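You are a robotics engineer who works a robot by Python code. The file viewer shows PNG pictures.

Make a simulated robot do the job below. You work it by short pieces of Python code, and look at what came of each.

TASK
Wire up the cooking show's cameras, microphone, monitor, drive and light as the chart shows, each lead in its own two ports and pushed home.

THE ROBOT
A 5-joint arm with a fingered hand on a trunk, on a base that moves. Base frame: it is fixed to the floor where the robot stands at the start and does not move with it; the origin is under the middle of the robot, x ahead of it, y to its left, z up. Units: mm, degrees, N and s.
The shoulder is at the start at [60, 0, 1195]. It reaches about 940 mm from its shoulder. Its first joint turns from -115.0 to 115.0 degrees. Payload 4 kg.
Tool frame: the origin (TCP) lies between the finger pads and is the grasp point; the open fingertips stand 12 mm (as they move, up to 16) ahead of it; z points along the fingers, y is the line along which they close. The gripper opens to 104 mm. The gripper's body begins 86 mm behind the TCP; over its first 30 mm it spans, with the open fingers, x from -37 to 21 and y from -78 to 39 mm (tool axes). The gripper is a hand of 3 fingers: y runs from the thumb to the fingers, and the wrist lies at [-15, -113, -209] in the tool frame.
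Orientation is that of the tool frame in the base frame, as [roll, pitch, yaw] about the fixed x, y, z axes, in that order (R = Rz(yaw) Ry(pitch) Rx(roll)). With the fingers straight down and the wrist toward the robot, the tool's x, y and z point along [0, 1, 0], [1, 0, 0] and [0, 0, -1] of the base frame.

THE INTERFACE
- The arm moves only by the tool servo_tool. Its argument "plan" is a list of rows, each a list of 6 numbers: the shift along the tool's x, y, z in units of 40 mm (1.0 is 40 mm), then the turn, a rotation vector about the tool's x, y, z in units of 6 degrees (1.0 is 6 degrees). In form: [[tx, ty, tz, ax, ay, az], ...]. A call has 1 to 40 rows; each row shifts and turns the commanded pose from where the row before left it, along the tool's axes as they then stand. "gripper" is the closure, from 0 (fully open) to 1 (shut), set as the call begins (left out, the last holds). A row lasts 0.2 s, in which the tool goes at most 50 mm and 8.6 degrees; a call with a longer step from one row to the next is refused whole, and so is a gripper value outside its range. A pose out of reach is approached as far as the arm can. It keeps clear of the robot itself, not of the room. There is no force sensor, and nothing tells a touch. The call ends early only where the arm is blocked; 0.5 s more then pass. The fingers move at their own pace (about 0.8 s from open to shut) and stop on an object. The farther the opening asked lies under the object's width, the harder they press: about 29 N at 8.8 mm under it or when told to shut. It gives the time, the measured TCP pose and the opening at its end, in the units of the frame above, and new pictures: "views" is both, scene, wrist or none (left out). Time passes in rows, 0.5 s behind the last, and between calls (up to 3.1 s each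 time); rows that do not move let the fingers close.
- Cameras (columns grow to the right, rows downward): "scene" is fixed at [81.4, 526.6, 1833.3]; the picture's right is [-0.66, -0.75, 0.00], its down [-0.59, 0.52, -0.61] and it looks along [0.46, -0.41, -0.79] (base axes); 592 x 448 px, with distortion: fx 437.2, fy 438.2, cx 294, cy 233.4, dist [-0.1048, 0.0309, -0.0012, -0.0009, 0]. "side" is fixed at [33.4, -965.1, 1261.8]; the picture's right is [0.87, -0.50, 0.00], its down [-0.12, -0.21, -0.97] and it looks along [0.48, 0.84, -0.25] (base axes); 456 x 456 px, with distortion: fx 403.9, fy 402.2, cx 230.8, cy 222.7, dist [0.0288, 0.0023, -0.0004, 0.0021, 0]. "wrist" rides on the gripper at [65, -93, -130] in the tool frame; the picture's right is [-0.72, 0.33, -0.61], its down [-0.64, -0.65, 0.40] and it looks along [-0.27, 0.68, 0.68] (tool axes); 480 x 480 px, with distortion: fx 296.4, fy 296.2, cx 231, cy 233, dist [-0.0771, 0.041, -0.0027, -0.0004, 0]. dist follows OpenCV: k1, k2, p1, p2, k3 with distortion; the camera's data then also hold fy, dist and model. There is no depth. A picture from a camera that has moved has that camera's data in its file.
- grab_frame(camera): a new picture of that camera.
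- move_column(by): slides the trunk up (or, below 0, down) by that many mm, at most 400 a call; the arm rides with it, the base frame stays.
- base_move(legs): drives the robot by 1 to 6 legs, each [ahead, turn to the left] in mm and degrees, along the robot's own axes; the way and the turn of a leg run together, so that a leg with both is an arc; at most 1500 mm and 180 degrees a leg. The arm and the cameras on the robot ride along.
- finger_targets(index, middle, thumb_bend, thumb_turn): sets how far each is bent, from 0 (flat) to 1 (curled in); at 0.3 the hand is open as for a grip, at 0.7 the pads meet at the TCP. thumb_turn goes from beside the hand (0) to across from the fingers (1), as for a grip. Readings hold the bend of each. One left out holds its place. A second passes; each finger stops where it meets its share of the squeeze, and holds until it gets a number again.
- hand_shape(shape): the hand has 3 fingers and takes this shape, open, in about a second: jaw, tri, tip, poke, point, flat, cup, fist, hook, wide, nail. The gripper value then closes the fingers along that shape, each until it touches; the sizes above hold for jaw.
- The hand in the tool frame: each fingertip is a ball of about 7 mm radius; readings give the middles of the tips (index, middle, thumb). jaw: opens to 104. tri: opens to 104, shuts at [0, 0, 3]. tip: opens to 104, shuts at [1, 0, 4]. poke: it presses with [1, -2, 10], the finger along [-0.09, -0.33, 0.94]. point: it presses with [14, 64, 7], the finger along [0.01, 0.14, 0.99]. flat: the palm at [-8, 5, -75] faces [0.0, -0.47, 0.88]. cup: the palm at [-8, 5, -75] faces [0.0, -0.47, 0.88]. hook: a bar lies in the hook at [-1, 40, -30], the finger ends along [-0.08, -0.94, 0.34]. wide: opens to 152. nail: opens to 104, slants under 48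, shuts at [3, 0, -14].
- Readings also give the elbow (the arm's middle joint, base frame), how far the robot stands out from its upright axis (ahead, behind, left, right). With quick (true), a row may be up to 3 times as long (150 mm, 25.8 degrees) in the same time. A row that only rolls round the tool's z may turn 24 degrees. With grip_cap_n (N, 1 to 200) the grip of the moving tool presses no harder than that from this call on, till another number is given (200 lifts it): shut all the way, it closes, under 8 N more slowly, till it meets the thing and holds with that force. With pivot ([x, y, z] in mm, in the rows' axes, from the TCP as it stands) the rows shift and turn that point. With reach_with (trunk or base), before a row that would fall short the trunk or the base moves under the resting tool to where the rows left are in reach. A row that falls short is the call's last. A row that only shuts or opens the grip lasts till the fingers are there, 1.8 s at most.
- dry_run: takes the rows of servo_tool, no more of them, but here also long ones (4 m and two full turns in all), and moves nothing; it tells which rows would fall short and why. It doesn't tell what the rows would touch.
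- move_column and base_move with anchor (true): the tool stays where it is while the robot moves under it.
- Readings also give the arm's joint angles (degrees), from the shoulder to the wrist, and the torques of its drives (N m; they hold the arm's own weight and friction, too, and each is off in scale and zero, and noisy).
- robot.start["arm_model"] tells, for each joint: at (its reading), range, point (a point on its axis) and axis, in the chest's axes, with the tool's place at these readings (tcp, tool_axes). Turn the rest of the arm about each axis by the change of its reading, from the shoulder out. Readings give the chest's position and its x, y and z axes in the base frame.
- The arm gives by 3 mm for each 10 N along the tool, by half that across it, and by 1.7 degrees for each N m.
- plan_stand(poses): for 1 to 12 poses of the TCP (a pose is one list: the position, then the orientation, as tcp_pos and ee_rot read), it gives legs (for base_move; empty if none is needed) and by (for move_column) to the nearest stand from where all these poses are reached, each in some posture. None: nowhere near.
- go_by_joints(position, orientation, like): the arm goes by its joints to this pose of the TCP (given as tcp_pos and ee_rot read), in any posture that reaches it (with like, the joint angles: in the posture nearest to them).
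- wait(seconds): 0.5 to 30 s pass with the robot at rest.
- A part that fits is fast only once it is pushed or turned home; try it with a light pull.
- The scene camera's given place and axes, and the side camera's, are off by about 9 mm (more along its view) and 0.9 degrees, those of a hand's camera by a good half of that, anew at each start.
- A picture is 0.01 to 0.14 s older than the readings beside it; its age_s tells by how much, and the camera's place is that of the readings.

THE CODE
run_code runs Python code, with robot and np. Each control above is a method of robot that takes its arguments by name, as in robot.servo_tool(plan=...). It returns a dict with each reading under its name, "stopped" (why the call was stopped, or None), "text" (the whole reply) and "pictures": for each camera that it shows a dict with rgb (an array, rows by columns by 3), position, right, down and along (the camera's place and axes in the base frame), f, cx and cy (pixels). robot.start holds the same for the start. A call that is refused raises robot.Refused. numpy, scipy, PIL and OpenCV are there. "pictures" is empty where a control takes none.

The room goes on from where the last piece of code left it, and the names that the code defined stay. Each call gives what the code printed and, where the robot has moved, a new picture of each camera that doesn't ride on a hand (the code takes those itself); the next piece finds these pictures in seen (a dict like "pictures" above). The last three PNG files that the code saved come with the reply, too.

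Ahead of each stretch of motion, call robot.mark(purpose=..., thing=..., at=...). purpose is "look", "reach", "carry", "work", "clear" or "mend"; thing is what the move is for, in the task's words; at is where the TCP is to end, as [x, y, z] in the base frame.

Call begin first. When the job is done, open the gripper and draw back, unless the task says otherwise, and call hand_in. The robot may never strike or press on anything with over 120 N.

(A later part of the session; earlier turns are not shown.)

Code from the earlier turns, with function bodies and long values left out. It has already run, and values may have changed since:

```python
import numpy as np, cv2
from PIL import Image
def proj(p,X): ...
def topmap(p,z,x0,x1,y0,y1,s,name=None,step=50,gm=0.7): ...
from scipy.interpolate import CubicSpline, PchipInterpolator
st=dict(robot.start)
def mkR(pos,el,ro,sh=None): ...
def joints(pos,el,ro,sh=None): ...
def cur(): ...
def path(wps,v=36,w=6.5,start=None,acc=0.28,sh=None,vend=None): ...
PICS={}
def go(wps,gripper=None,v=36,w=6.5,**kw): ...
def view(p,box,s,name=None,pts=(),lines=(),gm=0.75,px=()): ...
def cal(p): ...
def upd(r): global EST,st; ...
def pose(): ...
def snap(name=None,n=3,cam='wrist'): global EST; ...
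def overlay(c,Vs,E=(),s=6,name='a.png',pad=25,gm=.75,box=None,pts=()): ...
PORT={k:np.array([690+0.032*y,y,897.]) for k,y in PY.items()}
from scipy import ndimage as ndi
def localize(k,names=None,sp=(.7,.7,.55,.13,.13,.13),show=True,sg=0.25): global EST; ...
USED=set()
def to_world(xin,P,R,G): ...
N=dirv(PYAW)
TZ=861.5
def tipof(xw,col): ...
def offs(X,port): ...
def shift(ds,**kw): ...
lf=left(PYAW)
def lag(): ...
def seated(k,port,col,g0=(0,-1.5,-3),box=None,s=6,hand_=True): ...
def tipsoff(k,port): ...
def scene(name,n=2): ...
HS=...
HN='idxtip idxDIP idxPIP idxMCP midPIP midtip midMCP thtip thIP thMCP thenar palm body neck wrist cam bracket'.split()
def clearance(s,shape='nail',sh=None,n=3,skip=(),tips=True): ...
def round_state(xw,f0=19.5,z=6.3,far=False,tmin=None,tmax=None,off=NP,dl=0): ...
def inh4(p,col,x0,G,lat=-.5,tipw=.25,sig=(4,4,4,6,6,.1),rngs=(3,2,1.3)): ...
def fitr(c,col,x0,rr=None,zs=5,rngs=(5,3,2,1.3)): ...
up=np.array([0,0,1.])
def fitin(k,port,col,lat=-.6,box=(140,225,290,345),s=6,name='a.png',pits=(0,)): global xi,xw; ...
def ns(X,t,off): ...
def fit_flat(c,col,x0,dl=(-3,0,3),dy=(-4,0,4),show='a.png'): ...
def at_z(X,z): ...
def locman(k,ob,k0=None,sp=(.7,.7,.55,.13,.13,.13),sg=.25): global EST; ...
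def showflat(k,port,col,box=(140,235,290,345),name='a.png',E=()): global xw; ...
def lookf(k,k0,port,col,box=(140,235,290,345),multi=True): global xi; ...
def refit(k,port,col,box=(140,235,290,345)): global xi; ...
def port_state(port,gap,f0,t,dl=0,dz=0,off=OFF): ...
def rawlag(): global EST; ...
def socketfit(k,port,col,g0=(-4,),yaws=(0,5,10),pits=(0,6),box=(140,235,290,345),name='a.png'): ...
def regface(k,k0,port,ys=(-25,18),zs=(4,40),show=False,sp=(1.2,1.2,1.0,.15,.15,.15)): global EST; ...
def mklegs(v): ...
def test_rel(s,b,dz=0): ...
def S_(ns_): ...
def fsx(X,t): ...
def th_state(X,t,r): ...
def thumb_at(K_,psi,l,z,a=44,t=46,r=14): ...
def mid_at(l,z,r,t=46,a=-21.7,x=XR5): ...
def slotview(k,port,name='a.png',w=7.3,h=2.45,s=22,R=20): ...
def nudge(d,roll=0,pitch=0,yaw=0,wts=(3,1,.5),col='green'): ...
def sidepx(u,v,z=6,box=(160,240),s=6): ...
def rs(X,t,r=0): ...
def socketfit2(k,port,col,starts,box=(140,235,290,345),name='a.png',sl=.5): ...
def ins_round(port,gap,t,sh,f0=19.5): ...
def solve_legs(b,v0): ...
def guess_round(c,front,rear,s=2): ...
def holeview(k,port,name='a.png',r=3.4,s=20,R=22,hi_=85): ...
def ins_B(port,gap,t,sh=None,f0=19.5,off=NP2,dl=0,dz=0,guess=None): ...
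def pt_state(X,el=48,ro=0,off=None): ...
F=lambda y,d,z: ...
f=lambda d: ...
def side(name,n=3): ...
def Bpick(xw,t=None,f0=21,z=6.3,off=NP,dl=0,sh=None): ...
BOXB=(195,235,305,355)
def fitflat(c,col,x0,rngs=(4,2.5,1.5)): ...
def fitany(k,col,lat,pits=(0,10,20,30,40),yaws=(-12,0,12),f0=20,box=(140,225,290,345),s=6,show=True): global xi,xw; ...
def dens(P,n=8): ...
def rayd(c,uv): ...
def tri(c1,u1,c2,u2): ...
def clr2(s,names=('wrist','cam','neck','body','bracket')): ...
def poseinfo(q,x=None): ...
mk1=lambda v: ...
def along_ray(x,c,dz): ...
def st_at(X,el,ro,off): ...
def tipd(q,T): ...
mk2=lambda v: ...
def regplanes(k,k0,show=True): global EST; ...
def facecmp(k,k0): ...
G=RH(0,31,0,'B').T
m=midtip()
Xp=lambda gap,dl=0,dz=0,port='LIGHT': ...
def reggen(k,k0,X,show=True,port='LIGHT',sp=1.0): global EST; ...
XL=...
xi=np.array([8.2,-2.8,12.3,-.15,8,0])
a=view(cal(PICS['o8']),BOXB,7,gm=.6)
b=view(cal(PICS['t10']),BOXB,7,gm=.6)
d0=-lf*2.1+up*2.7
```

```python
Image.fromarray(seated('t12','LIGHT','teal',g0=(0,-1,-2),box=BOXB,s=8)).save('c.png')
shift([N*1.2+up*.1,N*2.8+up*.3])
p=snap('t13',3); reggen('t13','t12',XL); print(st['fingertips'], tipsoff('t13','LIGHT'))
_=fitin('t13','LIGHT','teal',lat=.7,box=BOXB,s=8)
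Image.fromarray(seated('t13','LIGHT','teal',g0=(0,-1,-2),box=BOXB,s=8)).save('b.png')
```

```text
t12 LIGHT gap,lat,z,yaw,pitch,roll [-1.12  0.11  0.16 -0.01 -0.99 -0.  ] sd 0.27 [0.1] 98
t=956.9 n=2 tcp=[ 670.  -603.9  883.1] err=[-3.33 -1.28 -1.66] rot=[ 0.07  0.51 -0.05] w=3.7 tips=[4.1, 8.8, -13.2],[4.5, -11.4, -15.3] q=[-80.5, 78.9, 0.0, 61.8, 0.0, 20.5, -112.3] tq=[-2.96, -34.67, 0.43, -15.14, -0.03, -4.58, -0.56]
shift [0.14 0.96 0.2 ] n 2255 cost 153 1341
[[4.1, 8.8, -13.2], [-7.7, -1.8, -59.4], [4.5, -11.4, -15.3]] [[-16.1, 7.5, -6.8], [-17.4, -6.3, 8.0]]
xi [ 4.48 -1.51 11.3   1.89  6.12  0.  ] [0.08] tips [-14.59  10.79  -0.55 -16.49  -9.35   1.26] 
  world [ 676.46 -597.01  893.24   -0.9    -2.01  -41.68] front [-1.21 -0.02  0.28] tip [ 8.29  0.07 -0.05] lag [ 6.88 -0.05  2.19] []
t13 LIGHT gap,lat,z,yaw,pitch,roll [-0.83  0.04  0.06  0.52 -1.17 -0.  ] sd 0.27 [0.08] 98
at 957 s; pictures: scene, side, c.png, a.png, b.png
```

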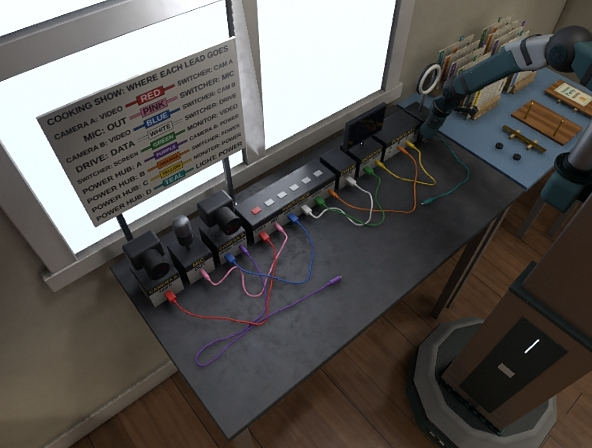

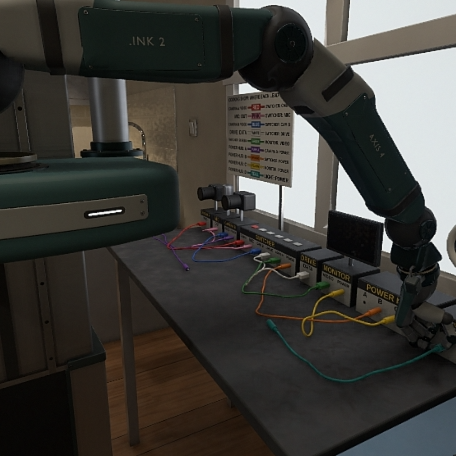

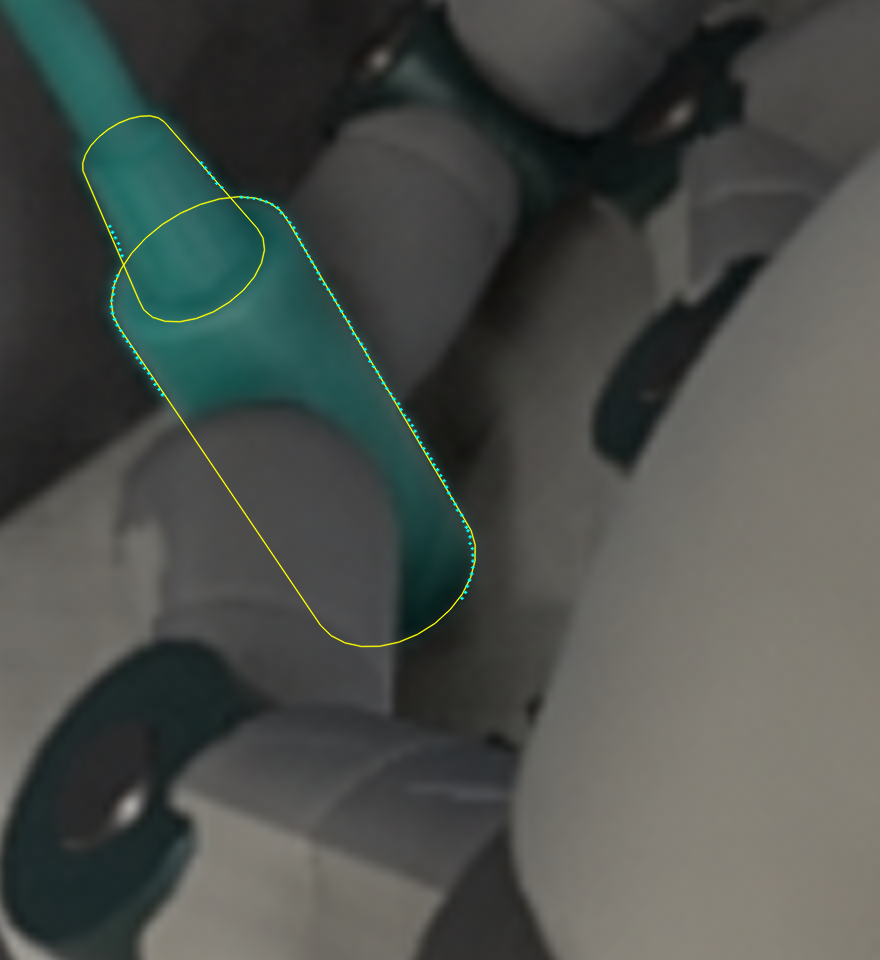

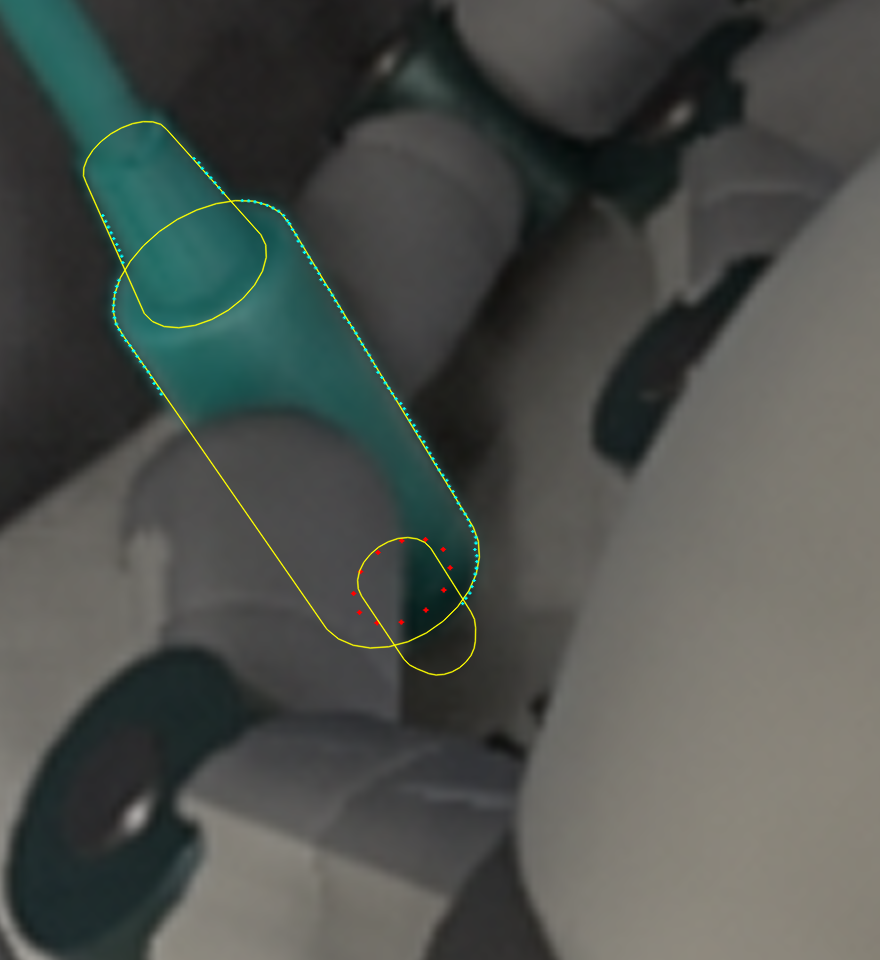

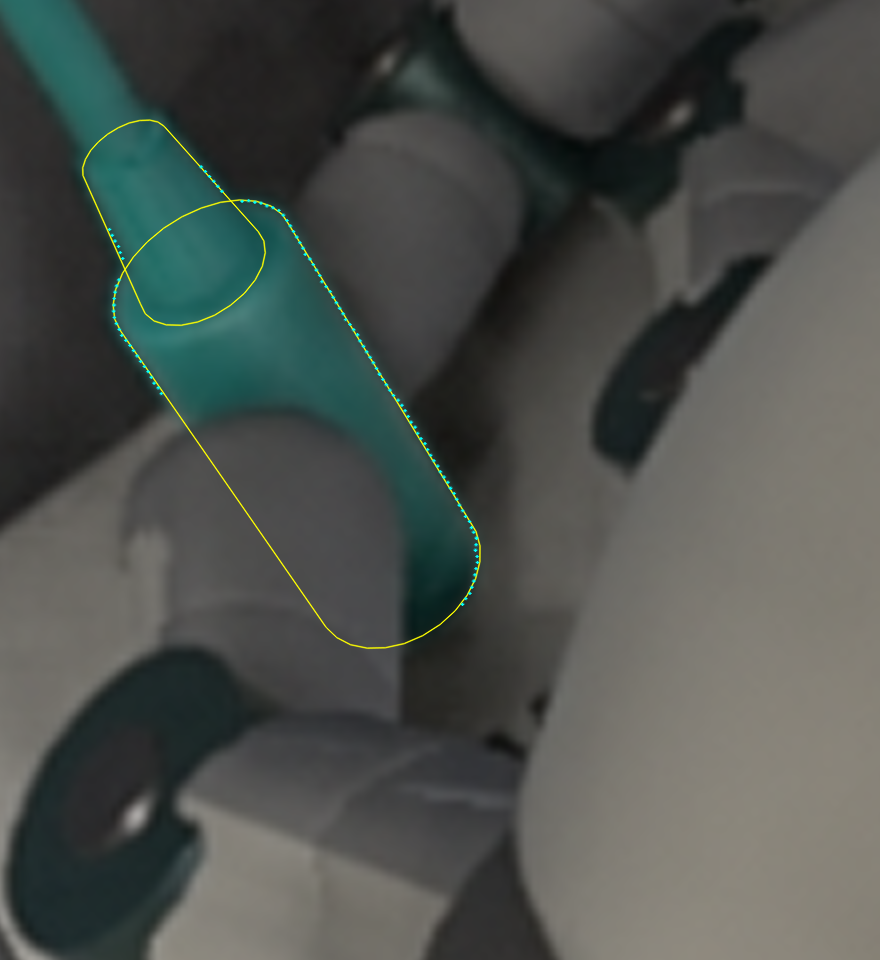

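```python
for k in ('o9','o10','o11'): _=seated(k,'HUB_B','orange',g0=(0,-1,-2),box=BOXB,s=8); print(PICS[k]['st']['joint torques'])
# check the LIGHT face position against its bottom edge and top edge in the pictures
for k in ('t9','t12','t13'):
    c=cal(PICS[k]); B=PORT['LIGHT']
    L=[[B+lf*y-up*31.5 for y in (-31,31)],[B+lf*y+up*48 for y in (-31,31)],[B-lf*30+up*z for z in (-31.5,48)],[B+lf*30+up*z for z in (-31.5,48)]]
    if k=='t13': view(c,(170,230,410,480),4.5,name='a.png',lines=L,gm=.6)
c=cal(PICS['t6']); view(c,(100,0,280,120),7,name='b.png',lines=L,gm=.7,pts=[B]);
```

```text
o9 HUB_B gap,lat,z,yaw,pitch,roll [-1.76 -0.17  0.32  2.24  1.86 -0.  ] sd 0.26 [0.07] 111
[0.65, -27.66, 0.22, -10.96, -0.02, -2.75, -0.29]
o10 HUB_B gap,lat,z,yaw,pitch,roll [-0.38 -0.02  0.33  1.22  1.21 -0.  ] sd 0.26 [0.08] 110
[0.37, -28.26, 0.3, -12.29, -0.01, -3.09, -0.34]
o11 HUB_B gap,lat,z,yaw,pitch,roll [-0.48  0.02  0.45  2.48  1.24  0.  ] sd 0.27 [0.08] 110
[-0.98, -21.71, 0.1, -4.12, -0.02, 0.54, 0.18]
at 957 s; pictures: a.png, b.png
```

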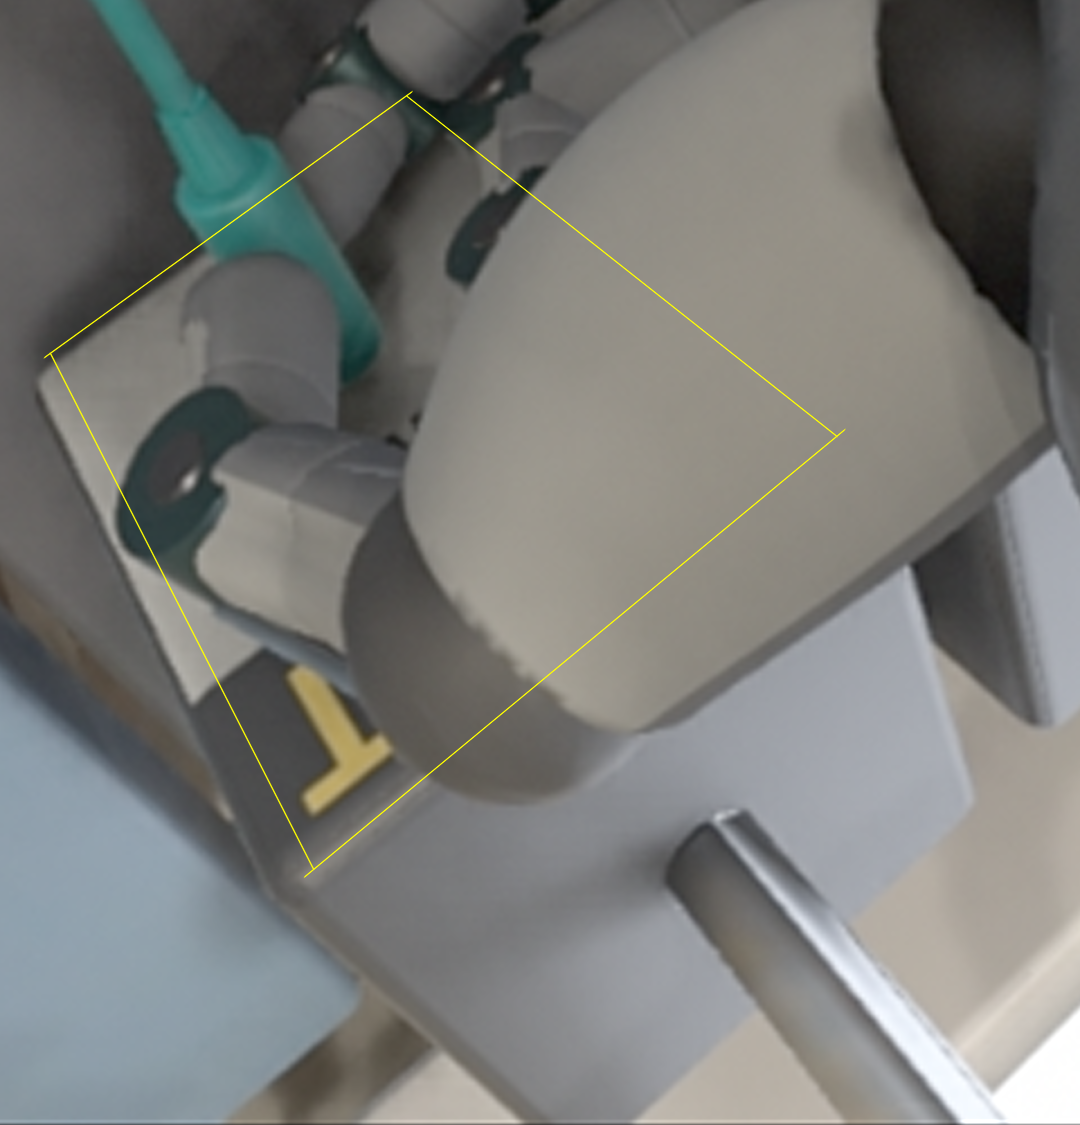

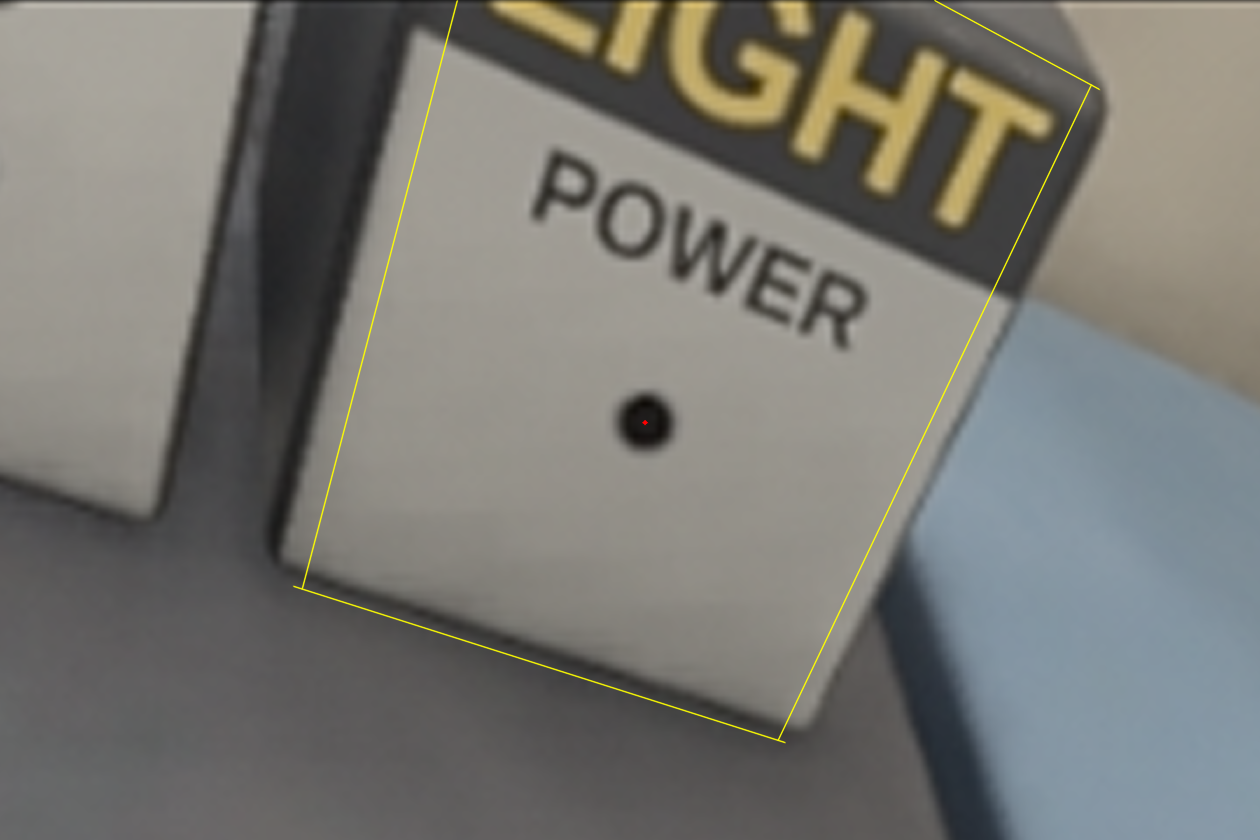

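```python
robot.mark(purpose='mend',thing='teal lead',at=[float(v) for v in cur()[:3]-N*5.5])
L_=N*7.6-lf*.5+up*2.5
shift([-L_*.55,-L_])
shift([N*0,-N*2-up*.4,-N*5.4-up*.9],gripper=0.83,grip_cap_n=26)
p=snap('t14',3); reggen('t14','t9',XL); print(st['fingertips'], tipsoff('t14','LIGHT'),lag())
Image.fromarray(seated('t14','LIGHT','teal',g0=(0,-1,-2),box=BOXB,s=8)).save('b.png')
c=cal(p); print('pinch when shut',offs(c['P']+c['R']@m,'LIGHT'))
```

```text
t=957.7 n=2 tcp=[ 670.1 -603.6  882.8] err=[ 7.24 -1.45  0.99] rot=[-0.03  0.23  0.12] w=3.7 tips=[2.4, 9.4, -13.2],[5.0, -11.9, -16.7] q=[-80.5, 78.6, 0.0, 62.2, 0.0, 20.4, -112.4] tq=[-2.33, -26.15, 0.28, -7.78, -0.02, -0.93, 0.02]
t=958.7 n=3 tcp=[ 664.4 -602.5  883.6] err=[-0.3   0.96  1.7 ] rot=[ 0.14 -0.17  0.09] w=19.6 tips=[2.9, 16.8, -12.8],[2.9, -19.5, -15.1] q=[-80.4, 77.8, 0.0, 64.3, 0.0, 19.0, -112.4] tq=[-0.13, -24.11, 0.16, -5.56, 0.01, -0.33, 0.04]
shift [0.82 0.29 0.03] n 2127 cost 742 1110
[[2.9, 16.8, -12.8], [-8.4, -4.5, -51.0], [2.9, -19.5, -15.1]] [[-20.0, 13.6, -12.8], [-20.9, -12.1, 13.0]] [-0.55  0.6  -0.35]
t14 LIGHT gap,lat,z,yaw,pitch,roll [-0.71  0.04  0.13  0.25 -0.86 -0.  ] sd 0.28 [0.17] 114
pinch when shut [-21.     0.22   0.67]
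at 959 s; pictures: scene, side, b.png
```

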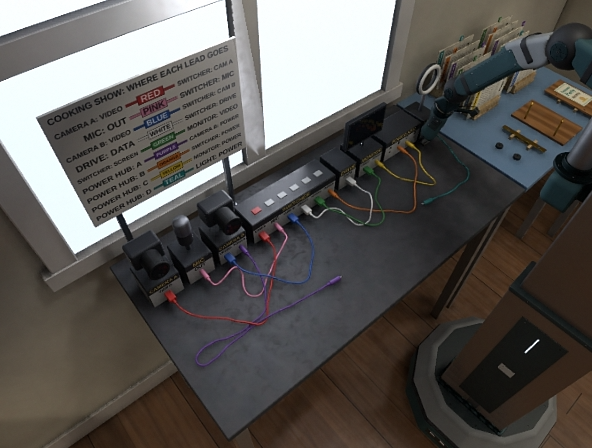

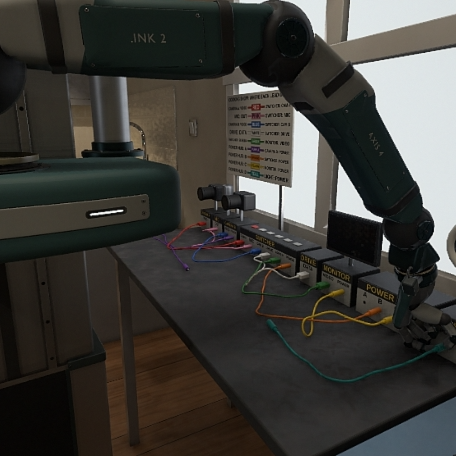

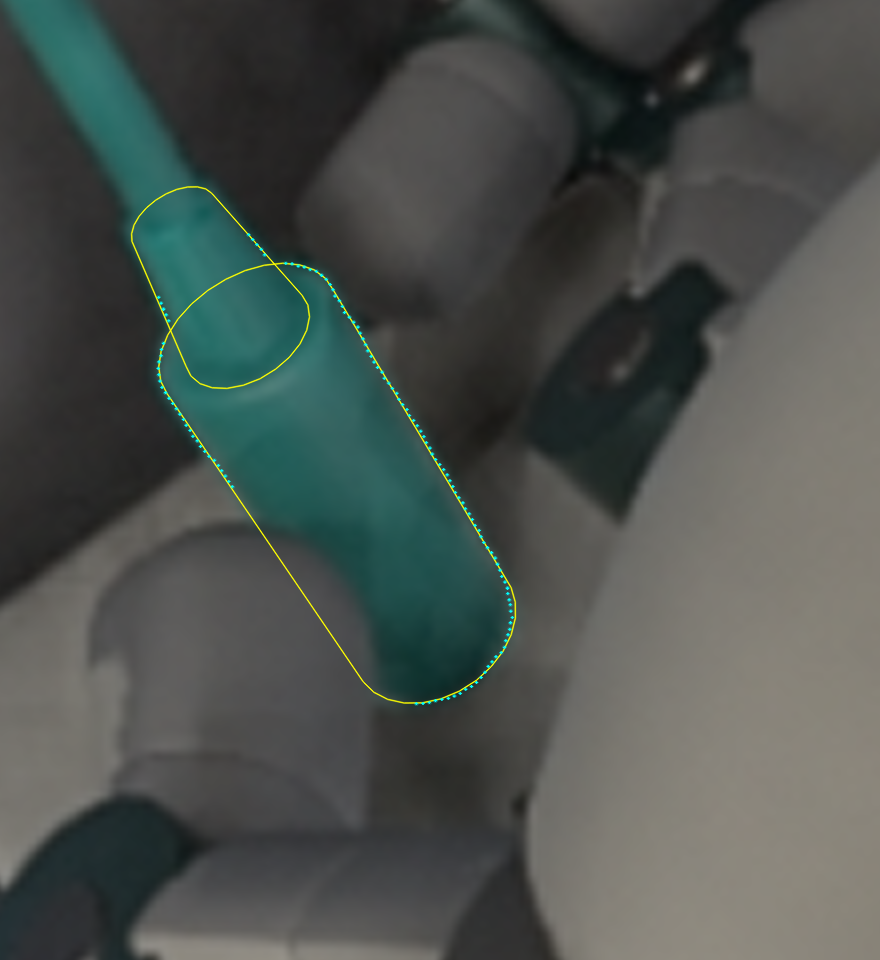

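```python
robot.mark(purpose='work',thing='teal lead',at=[float(v) for v in cur()[:3]])
b0=-N*1.5-up*.9; d0=N*8.5-lf*.8+up*2.2
shift([b0,b0,b0,b0+d0*.3,b0+d0*.7,b0+d0],gripper=1.0,grip_cap_n=28)
p=snap('t15',3); reggen('t15','t14',XL); print(st['fingertips'], tipsoff('t15','LIGHT'),lag())
Image.fromarray(seated('t15','LIGHT','teal',g0=(0,-1,-2),box=BOXB,s=8)).save('b.png')
```

```text
t=960.4 n=6 tcp=[ 665.5 -604.4  881.8] err=[-6.79 -0.73 -3.07] rot=[ 0.08  0.38 -0.13] w=6.4 tips=[3.8, 9.5, -14.3],[2.9, -12.4, -15.7] q=[-80.4, 78.4, 0.0, 62.9, 0.0, 20.3, -112.5] tq=[-2.6, -32.52, 0.22, -13.87, -0.03, -3.91, -0.44]
shift [0.03 1.1  0.43] n 2267 cost 367 1712
[[3.8, 9.5, -14.3], [-9.0, -4.0, -55.3], [2.9, -12.4, -15.7]] [[-20.7, 8.2, -7.9], [-20.4, -7.0, 7.9]] [5.56 0.01 1.4 ]
t15 LIGHT gap,lat,z,yaw,pitch,roll [-0.17  0.1   0.32  0.13  0.17 -0.  ] sd 0.29 [0.13] 101
at 960 s; pictures: scene, side, b.png
```

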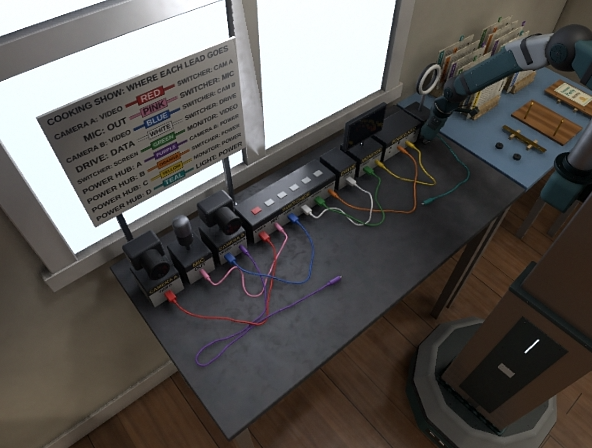

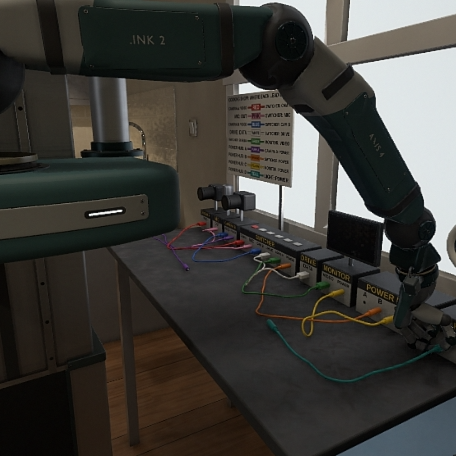

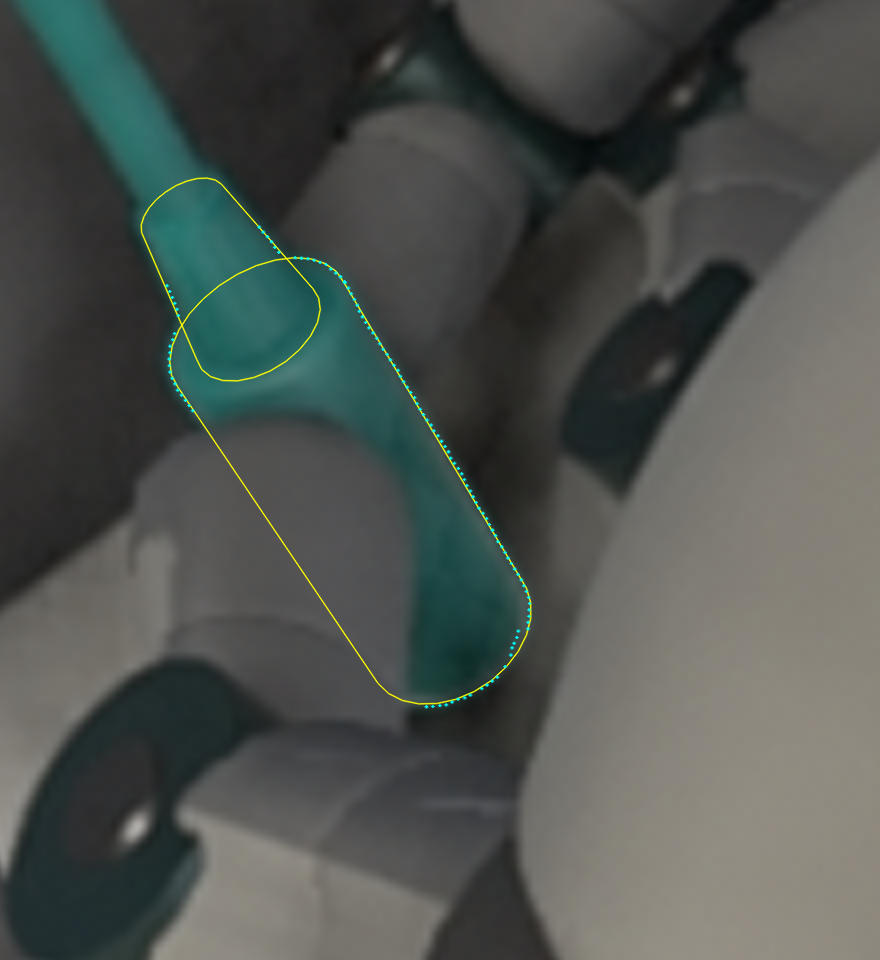

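```python
L_=N*6.3-lf*.5+up*1.8; shift([-L_*.6,-L_-N*2,-L_-N*4-up*.6])
p=snap('t16',3); reggen('t16','t15',XL); print(st['fingertips'], tipsoff('t16','LIGHT'),lag())
Image.fromarray(seated('t16','LIGHT','teal',g0=(0,-1,-2),box=BOXB,s=8)).save('b.png')
cs=scene('sT5',4); topmap(cs,TZ+5,340,700,-660,-240,2.6,name='a.png',step=20);
```

```text
t=961.3 n=3 tcp=[ 663.  -604.6  881.8] err=[ 7.32 -2.02  1.49] rot=[-0.02 -0.03  0.13] w=5.2 tips=[3.8, 9.1, -13.2],[2.8, -11.8, -15.6] q=[-80.4, 77.8, 0.0, 64.2, 0.0, 19.5, -112.5] tq=[-1.38, -22.09, 0.24, -3.97, -0.03, 0.73, 0.21]
shift [1.19 1.59 0.64] n 2238 cost 138 2600
[[3.8, 9.1, -13.2], [-9.1, -3.2, -58.9], [2.8, -11.8, -15.6]] [[-21.7, 7.7, -8.2], [-21.7, -6.2, 7.7]] [-3.45  0.23 -0.8 ]
t16 LIGHT gap,lat,z,yaw,pitch,roll [-0.25  0.2   0.38 -0.46  0.34 -0.  ] sd 0.3 [0.14] 100
at 961 s; pictures: scene, side, b.png, a.png
```

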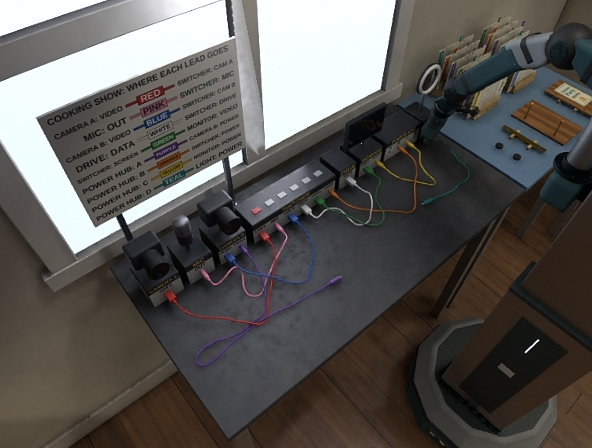

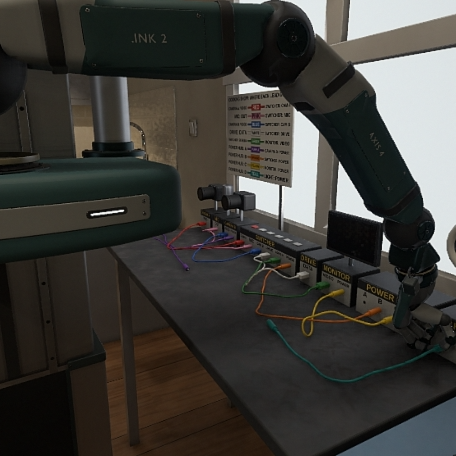

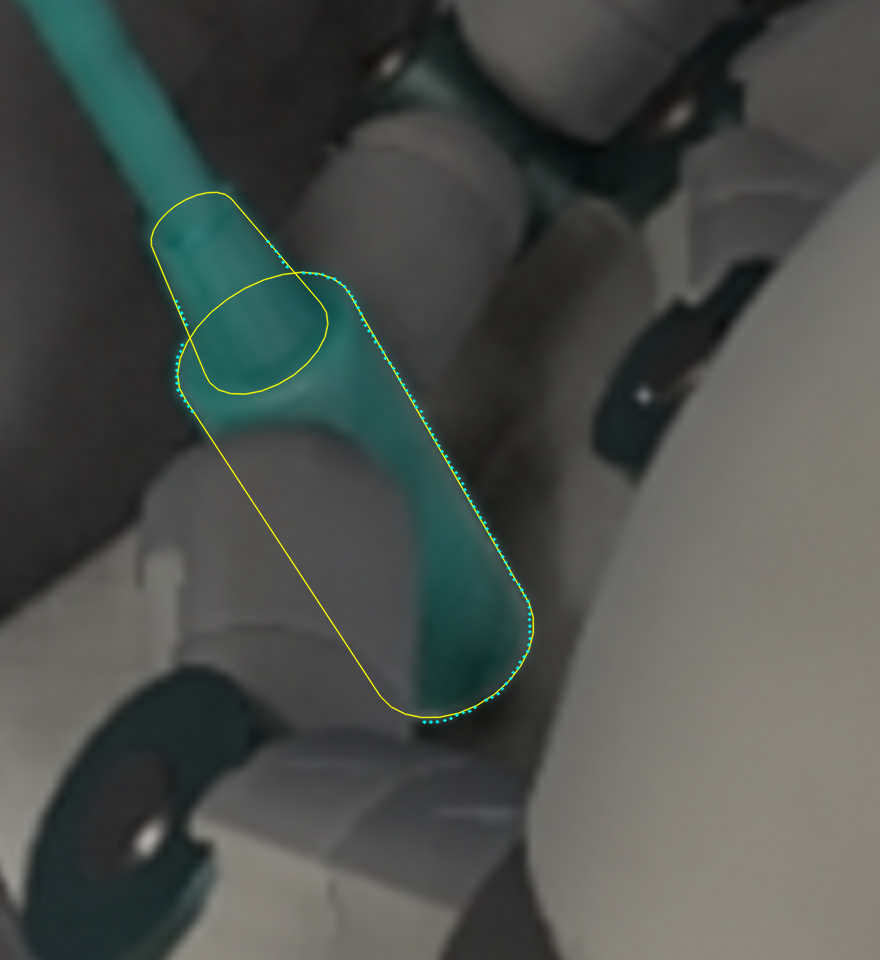

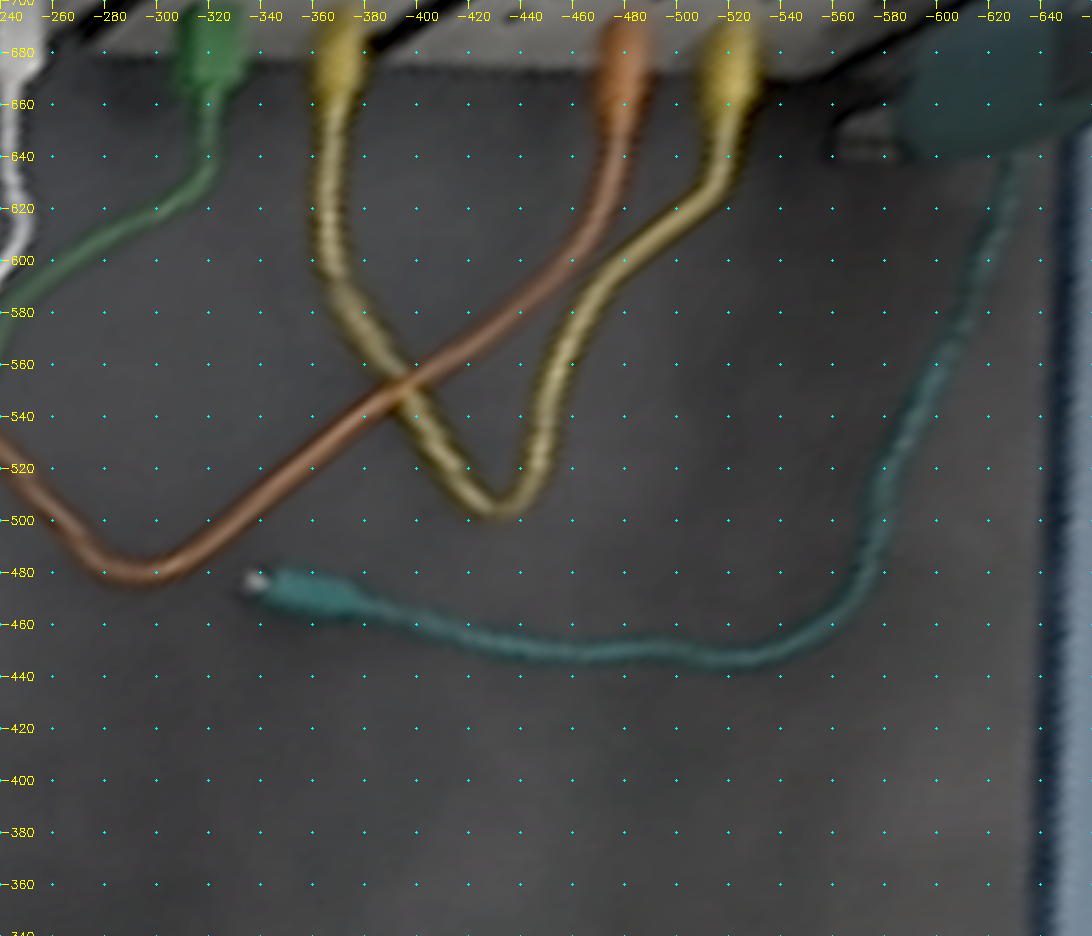

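```python
USED.add('LIGHT')
sd2=side('sd121',5)
def cscore(c,kind):
    f=c['f32'].astype(float)+3; r,g_,b=f[...,0],f[...,1],f[...,2]
    if kind=='yellow': s=np.clip((g_-b)/(g_+b)*2.2,0,1)*np.clip((g_/r-.66)/.1,0,1)*np.clip((1.15-g_/r)/.1,0,1)
    if kind=='orange': s=np.clip((r-b)/(r+b)*2.2,0,1)*np.clip((.78-g_/r)/.1,0,1)
    if kind=='teal': s=np.clip((g_-r)/(g_+r)*3.5,0,1)
    return s
def occ(kind,cams,xs,ys,zs,th=.2):
    X=np.stack(np.meshgrid(xs,ys,zs,indexing='ij'),-1).reshape(-1,3).astype(float); S=np.ones(len(X))
    for c in cams:
        I=cv2.GaussianBlur(cscore(c,kind),(0,0),.7); uv=proj(c,X); S*=ndi.map_coordinates(I,[uv[:,1],uv[:,0]],order=1,cval=0)
    S=S**(1/len(cams)); return X[S>th],S[S>th]
cams=[cal(PICS['t4']),PICS['sT1'],PICS['sd121']]
CORD={}
for kind in ('yellow','orange'):
    X,S=occ(kind,cams,np.arange(460,650,2),np.arange(-510,-250,2),TZ+np.arange(0,64,2),th=.28); out=[]
    while len(X):
        i=S.argmax(); k=np.linalg.norm(X-X[i],axis=1)<6; out.append((X[k]*S[k,None]).sum(0)/S[k].sum()); k=np.linalg.norm(X-X[i],axis=1)>11; X,S=X[k],S[k]
    out=np.array(out); CORD[kind]=out; print(kind,(out[np.argsort(out[:,0])]-[0,0,TZ]).round(0).astype(int).tolist())
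view(sd2,(250,280,400,400),7,name='a.png',pts=np.vstack(list(CORD.values())));
```

```text
yellow [[487, -391, 41], [495, -399, 39], [502, -407, 35], [504, -416, 27], [506, -419, 16], [511, -410, 10], [513, -423, 6], [514, -414, 34], [516, -433, 12], [518, -427, 22], [520, -406, 40], [522, -401, 8], [522, -414, 3], [523, -391, 14], [527, -413, 38], [527, -424, 30], [535, -416, 1], [536, -388, 12], [538, -404, 3], [539, -406, 46], [540, -428, 29], [540, -416, 38], [540, -379, 17], [546, -410, 56], [548, -399, 4], [549, -374, 17], [552, -420, 39], [554, -384, 18], [555, -429, 32], [555, -391, 6], [558, -406, 61], [559, -376, 13], [560, -398, 52], [561, -419, 46], [562, -430, 52], [562, -439, 26], [569, -366, 18], [570, -428, 44], [571, -402, 61], [572, -374, 11], [575, -439, 31], [575, -389, 3], [577, -439, 45], [581, -365, 13], [583, -407, 62], [583, -431, 38], [583, -380, 6], [583, -356, 18], [585, -449, 27], [586, -455, 44], [586, -444, 38], [590, -308, 62], [592, -370, 8], [595, -355, 16], [595, -345, 25], [596, -458, 36], [598, -445, 33], [599, -313, 56], [600, -381, 0], [602, -476, 40], [602, -320, 50], [605, -468, 32], [606, -348, 20], [606, -368, 7], [610, -339, 28], [612, -459, 26], [613, -477, 32], [613, -318, 52], [614, -489, 36], [616, -376, 4], [616, -468, 52], [618, -363, 9], [621, -344, 26], [622, -467, 22], [622, -496, 34], [623, -486, 28], [624, -476, 34], [628, -370, 4], [628, -335, 34], [629, -359, 10], [630, -472, 20], [632, -330, 41], [633, -474, 39], [634, -344, 28], [635, -486, 30], [635, -496, 36], [636, -460, 47], [637, -379, 1], [638, -488, 44], [640, -364, 6], [642, -335, 37], [645, -474, 39], [645, -495, 41], [646, -372, 1], [646, -498, 26], [646, -342, 28], [646, -486, 32], [647, -348, 39], [647, -508, 19], [647, -352, 21], [648, -326, 39]]
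orange [[480, -307, 25], [480, -300, 12], [482, -289, 7], [483, -312, 35], [489, -297, 0], [489, -308, 5], [489, -284, 1], [495, -273, 2], [497, -319, 8], [504, -266, 1], [505, -328, 9], [514, -337, 10], [517, -254, 1], [523, -348, 10], [531, -358, 12], [540, -369, 14], [549, -380, 12], [554, -397, 32], [556, -388, 8], [556, -394, 18], [564, -398, 10], [565, -406, 18], [566, -408, 38], [573, -416, 18], [581, -424, 20], [591, -433, 23], [602, -441, 24], [613, -443, 29], [622, -448, 26], [634, -448, 29], [637, -460, 19], [646, -450, 30], [647, -466, 19]]
at 961 s; pictures: a.png
```

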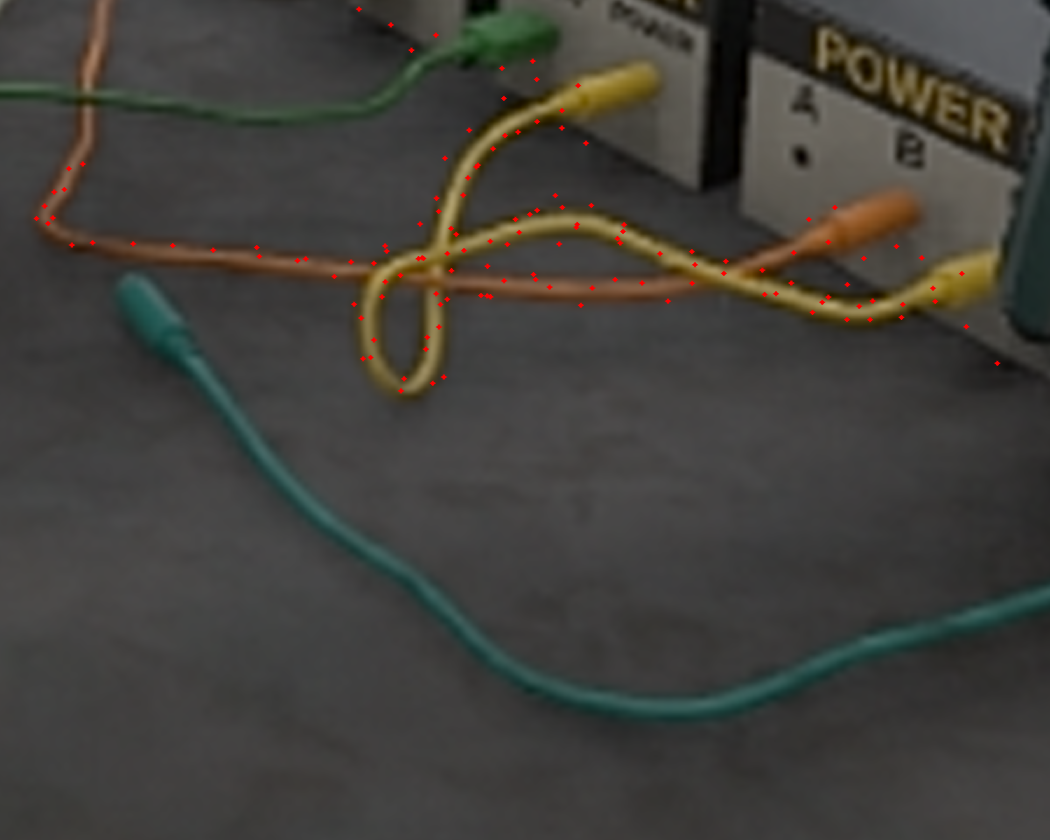

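```python
def dens(P,st_=3):
    P=np.array(P,float)+[0,0,TZ]; s=np.r_[0,np.cumsum(np.linalg.norm(np.diff(P,axis=0),axis=1))]; return PchipInterpolator(s,P)(np.arange(0,s[-1],st_))
CORD={'yellow':dens([(645,-341,31),(600,-345,25),(569,-366,16),(548,-392,5),(522,-416,3),(510,-423,8),(503,-417,22),(507,-412,33),(527,-413,38),(561,-420,45),(586,-444,38),(605,-468,32),(623,-484,29),(642,-486,31)]),
      'orange':dens([(517,-254,3),(495,-273,3),(482,-295,5),(497,-319,8),(523,-348,10),(549,-380,12),(573,-416,18),(602,-441,24),(642,-446,31)]),
      'teal':dens([(638,-596,31),(590,-593,24),(530,-580,10),(475,-568,3),(452,-545,3)])}
def cordclr(s,n=2,sh=None):
    R=mkR(s[:3],s[3],s[4],sh); o=[]
    for (pt,r),nm in zip(HS['nail'],HN):
        P=s[:3]+R@np.array(pt,float)
        for k,C in CORD.items(): o.append((round(np.linalg.norm(C-P,axis=1).min()-r-2.7),nm,k))
    return sorted(o)[:n]
xt=np.array([475.5,-343,TZ+5.85,79,0,0])
sP,tP,yP=round_state(xt,f0=21,tmax=25); print(sP,tP,yP,joints(sP[:3],sP[3],sP[4]),cordclr(sP,4))
s0=cur(); zt=pose()[1][:,2]
Wr=[s0+np.r_[-zt*13-N*4,0,0],s0+np.r_[-zt*42-N*45,0,0]]
zP=mkR(sP[:3],sP[3],sP[4])[:,2]
W=Wr+[np.r_[540,-490,TZ+100,60,-50],np.r_[478,-400,TZ+68,52,8],sP+np.r_[-zP*26,0,0]]
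Q=path(W,v=34,w=7.5)
for q in Q[::2]: print(q.round(0),clearance(q,n=1),cordclr(q,1),joints(q[:3],q[3],q[4]).round(0))
print(len(Q))
```

```text
[ 474.3  -362.26  853.25   50.17   25.4 ] 15.953315047223667 78.99999999987142 [-98.13  70.29 114.75 -44.86  25.4  437.18] [(16, 'midMCP', 'yellow'), (18, 'idxPIP', 'orange'), (20, 'idxDIP', 'orange'), (22, 'midPIP', 'yellow')]
[ 661. -599.  887.   71. -113.] [(-2, 'thtip', 'LIGHT')] [(11, 'idxtip', 'teal')] [ -81.   77.   66.   19. -113.  624.]
[ 628. -585.  903.   71. -113.] [(19, 'thtip', 'LIGHT')] [(20, 'idxtip', 'teal')] [ -82.   70.   78.   13. -113.  585.]
[ 581. -555.  929.   70. -105.] [(54, 'idxDIP', 'table')] [(48, 'idxPIP', 'yellow')] [ -84.   61.   94.    5. -105.  527.]
[ 567. -535.  944.   67.  -89.] [(72, 'idxDIP', 'table')] [(50, 'idxPIP', 'yellow')] [-85.  57. 100.  -0. -89. 503.]
[ 557. -518.  954.   64.  -74.] [(84, 'midPIP', 'HUB_C')] [(56, 'idxPIP', 'yellow')] [-87.  55. 104.  -4. -74. 487.]
[ 547. -501.  960.   61.  -58.] [(95, 'idxDIP', 'HUB_C')] [(63, 'idxPIP', 'yellow')] [-88.  53. 108.  -9. -58. 470.]
[ 531. -479.  961.   59.  -42.] [(101, 'idxDIP', 'table')] [(63, 'idxDIP', 'yellow')] [-89.  51. 112. -15. -42. 450.]
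[ 512. -455.  956.   56.  -26.] [(98, 'idxtip', 'table')] [(58, 'idxDIP', 'yellow')] [-90.  51. 117. -21. -26. 428.]
[ 493. -430.  946.   54.  -10.] [(90, 'idxtip', 'table')] [(53, 'idxDIP', 'yellow')] [-92.  52. 121. -29. -10. 408.]
[ 479. -403.  932.   52.    6.] [(76, 'idxtip', 'table')] [(44, 'idxDIP', 'yellow')] [-94.  55. 123. -36.   6. 397.]
[ 474. -378.  898.   51.   20.] [(42, 'thtip', 'table')] [(20, 'midPIP', 'yellow')] [-96.  62. 121. -42.  20. 409.]
[ 473. -369.  878.   50.   25.] [(23, 'idxtip', 'table')] [(13, 'midPIP', 'yellow')] [-97.  66. 118. -44.  25. 420.]
23
at 961 s; pictures: none, as the robot has not moved
```

```python
s0=cur(); zt=pose()[1][:,2]
robot.mark(purpose='clear',thing='teal lead',at=[float(v) for v in s0[:3]-zt*42-N*45])
upd(robot.servo_tool(plan=[[0]*6],gripper=0.79,grip_cap_n=200)); s0=cur()
Wr=[s0+np.r_[-zt*13-N*4,0,0],s0+np.r_[-zt*42-N*45,0,0]]
sPre=sP+np.r_[-1,-2,22,0,0]
W=Wr+[np.r_[540,-490,TZ+95,60,-50],np.r_[476,-395,TZ+62,52,8],sPre]
robot.mark(purpose='reach',thing='teal lead',at=[float(v) for v in sP[:3]])
go(W,gripper=0.78,v=34,w=7.5)
p=snap('u1',3); print(localize('u1')); c=cal(p)
view(c,(0,0,480,480),2,name='b.png')
xt1,E,Vs=fitr(c,'teal',xt,zs=1.5)
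overlay(c,Vs,E,s=8,name='a.png',pad=35);
```

```text
t=967.6 n=23 tcp=[ 474.5 -364.   873.5] err=[ 1.2   0.26 -1.75] rot=[0.08 0.18 0.04] w=23.1 tips=[2.2, 18.5, -13.2],[3.0, -19.1, -14.8] q=[-98.0, 66.7, 0.0, 117.5, 0.0, -43.9, 25.5] tq=[-0.27, -18.68, 0.2, -0.88, 0.0, -0.63, 0.09]
loc u1 [ 0.11 -0.42  0.35 -0.01 -0.07 -0.05] ['HUB_A'] max px 0.08
[ 0.11 -0.42  0.35 -0.01 -0.07 -0.05]
plug [ 476.11 -346.03    5.86   76.16    2.34    0.  ] [0.16] tips [[-18.9, -21.0, 19.7], [-20.2, 16.5, 21.5]]
at 968 s; pictures: scene, side, b.png, a.png
```

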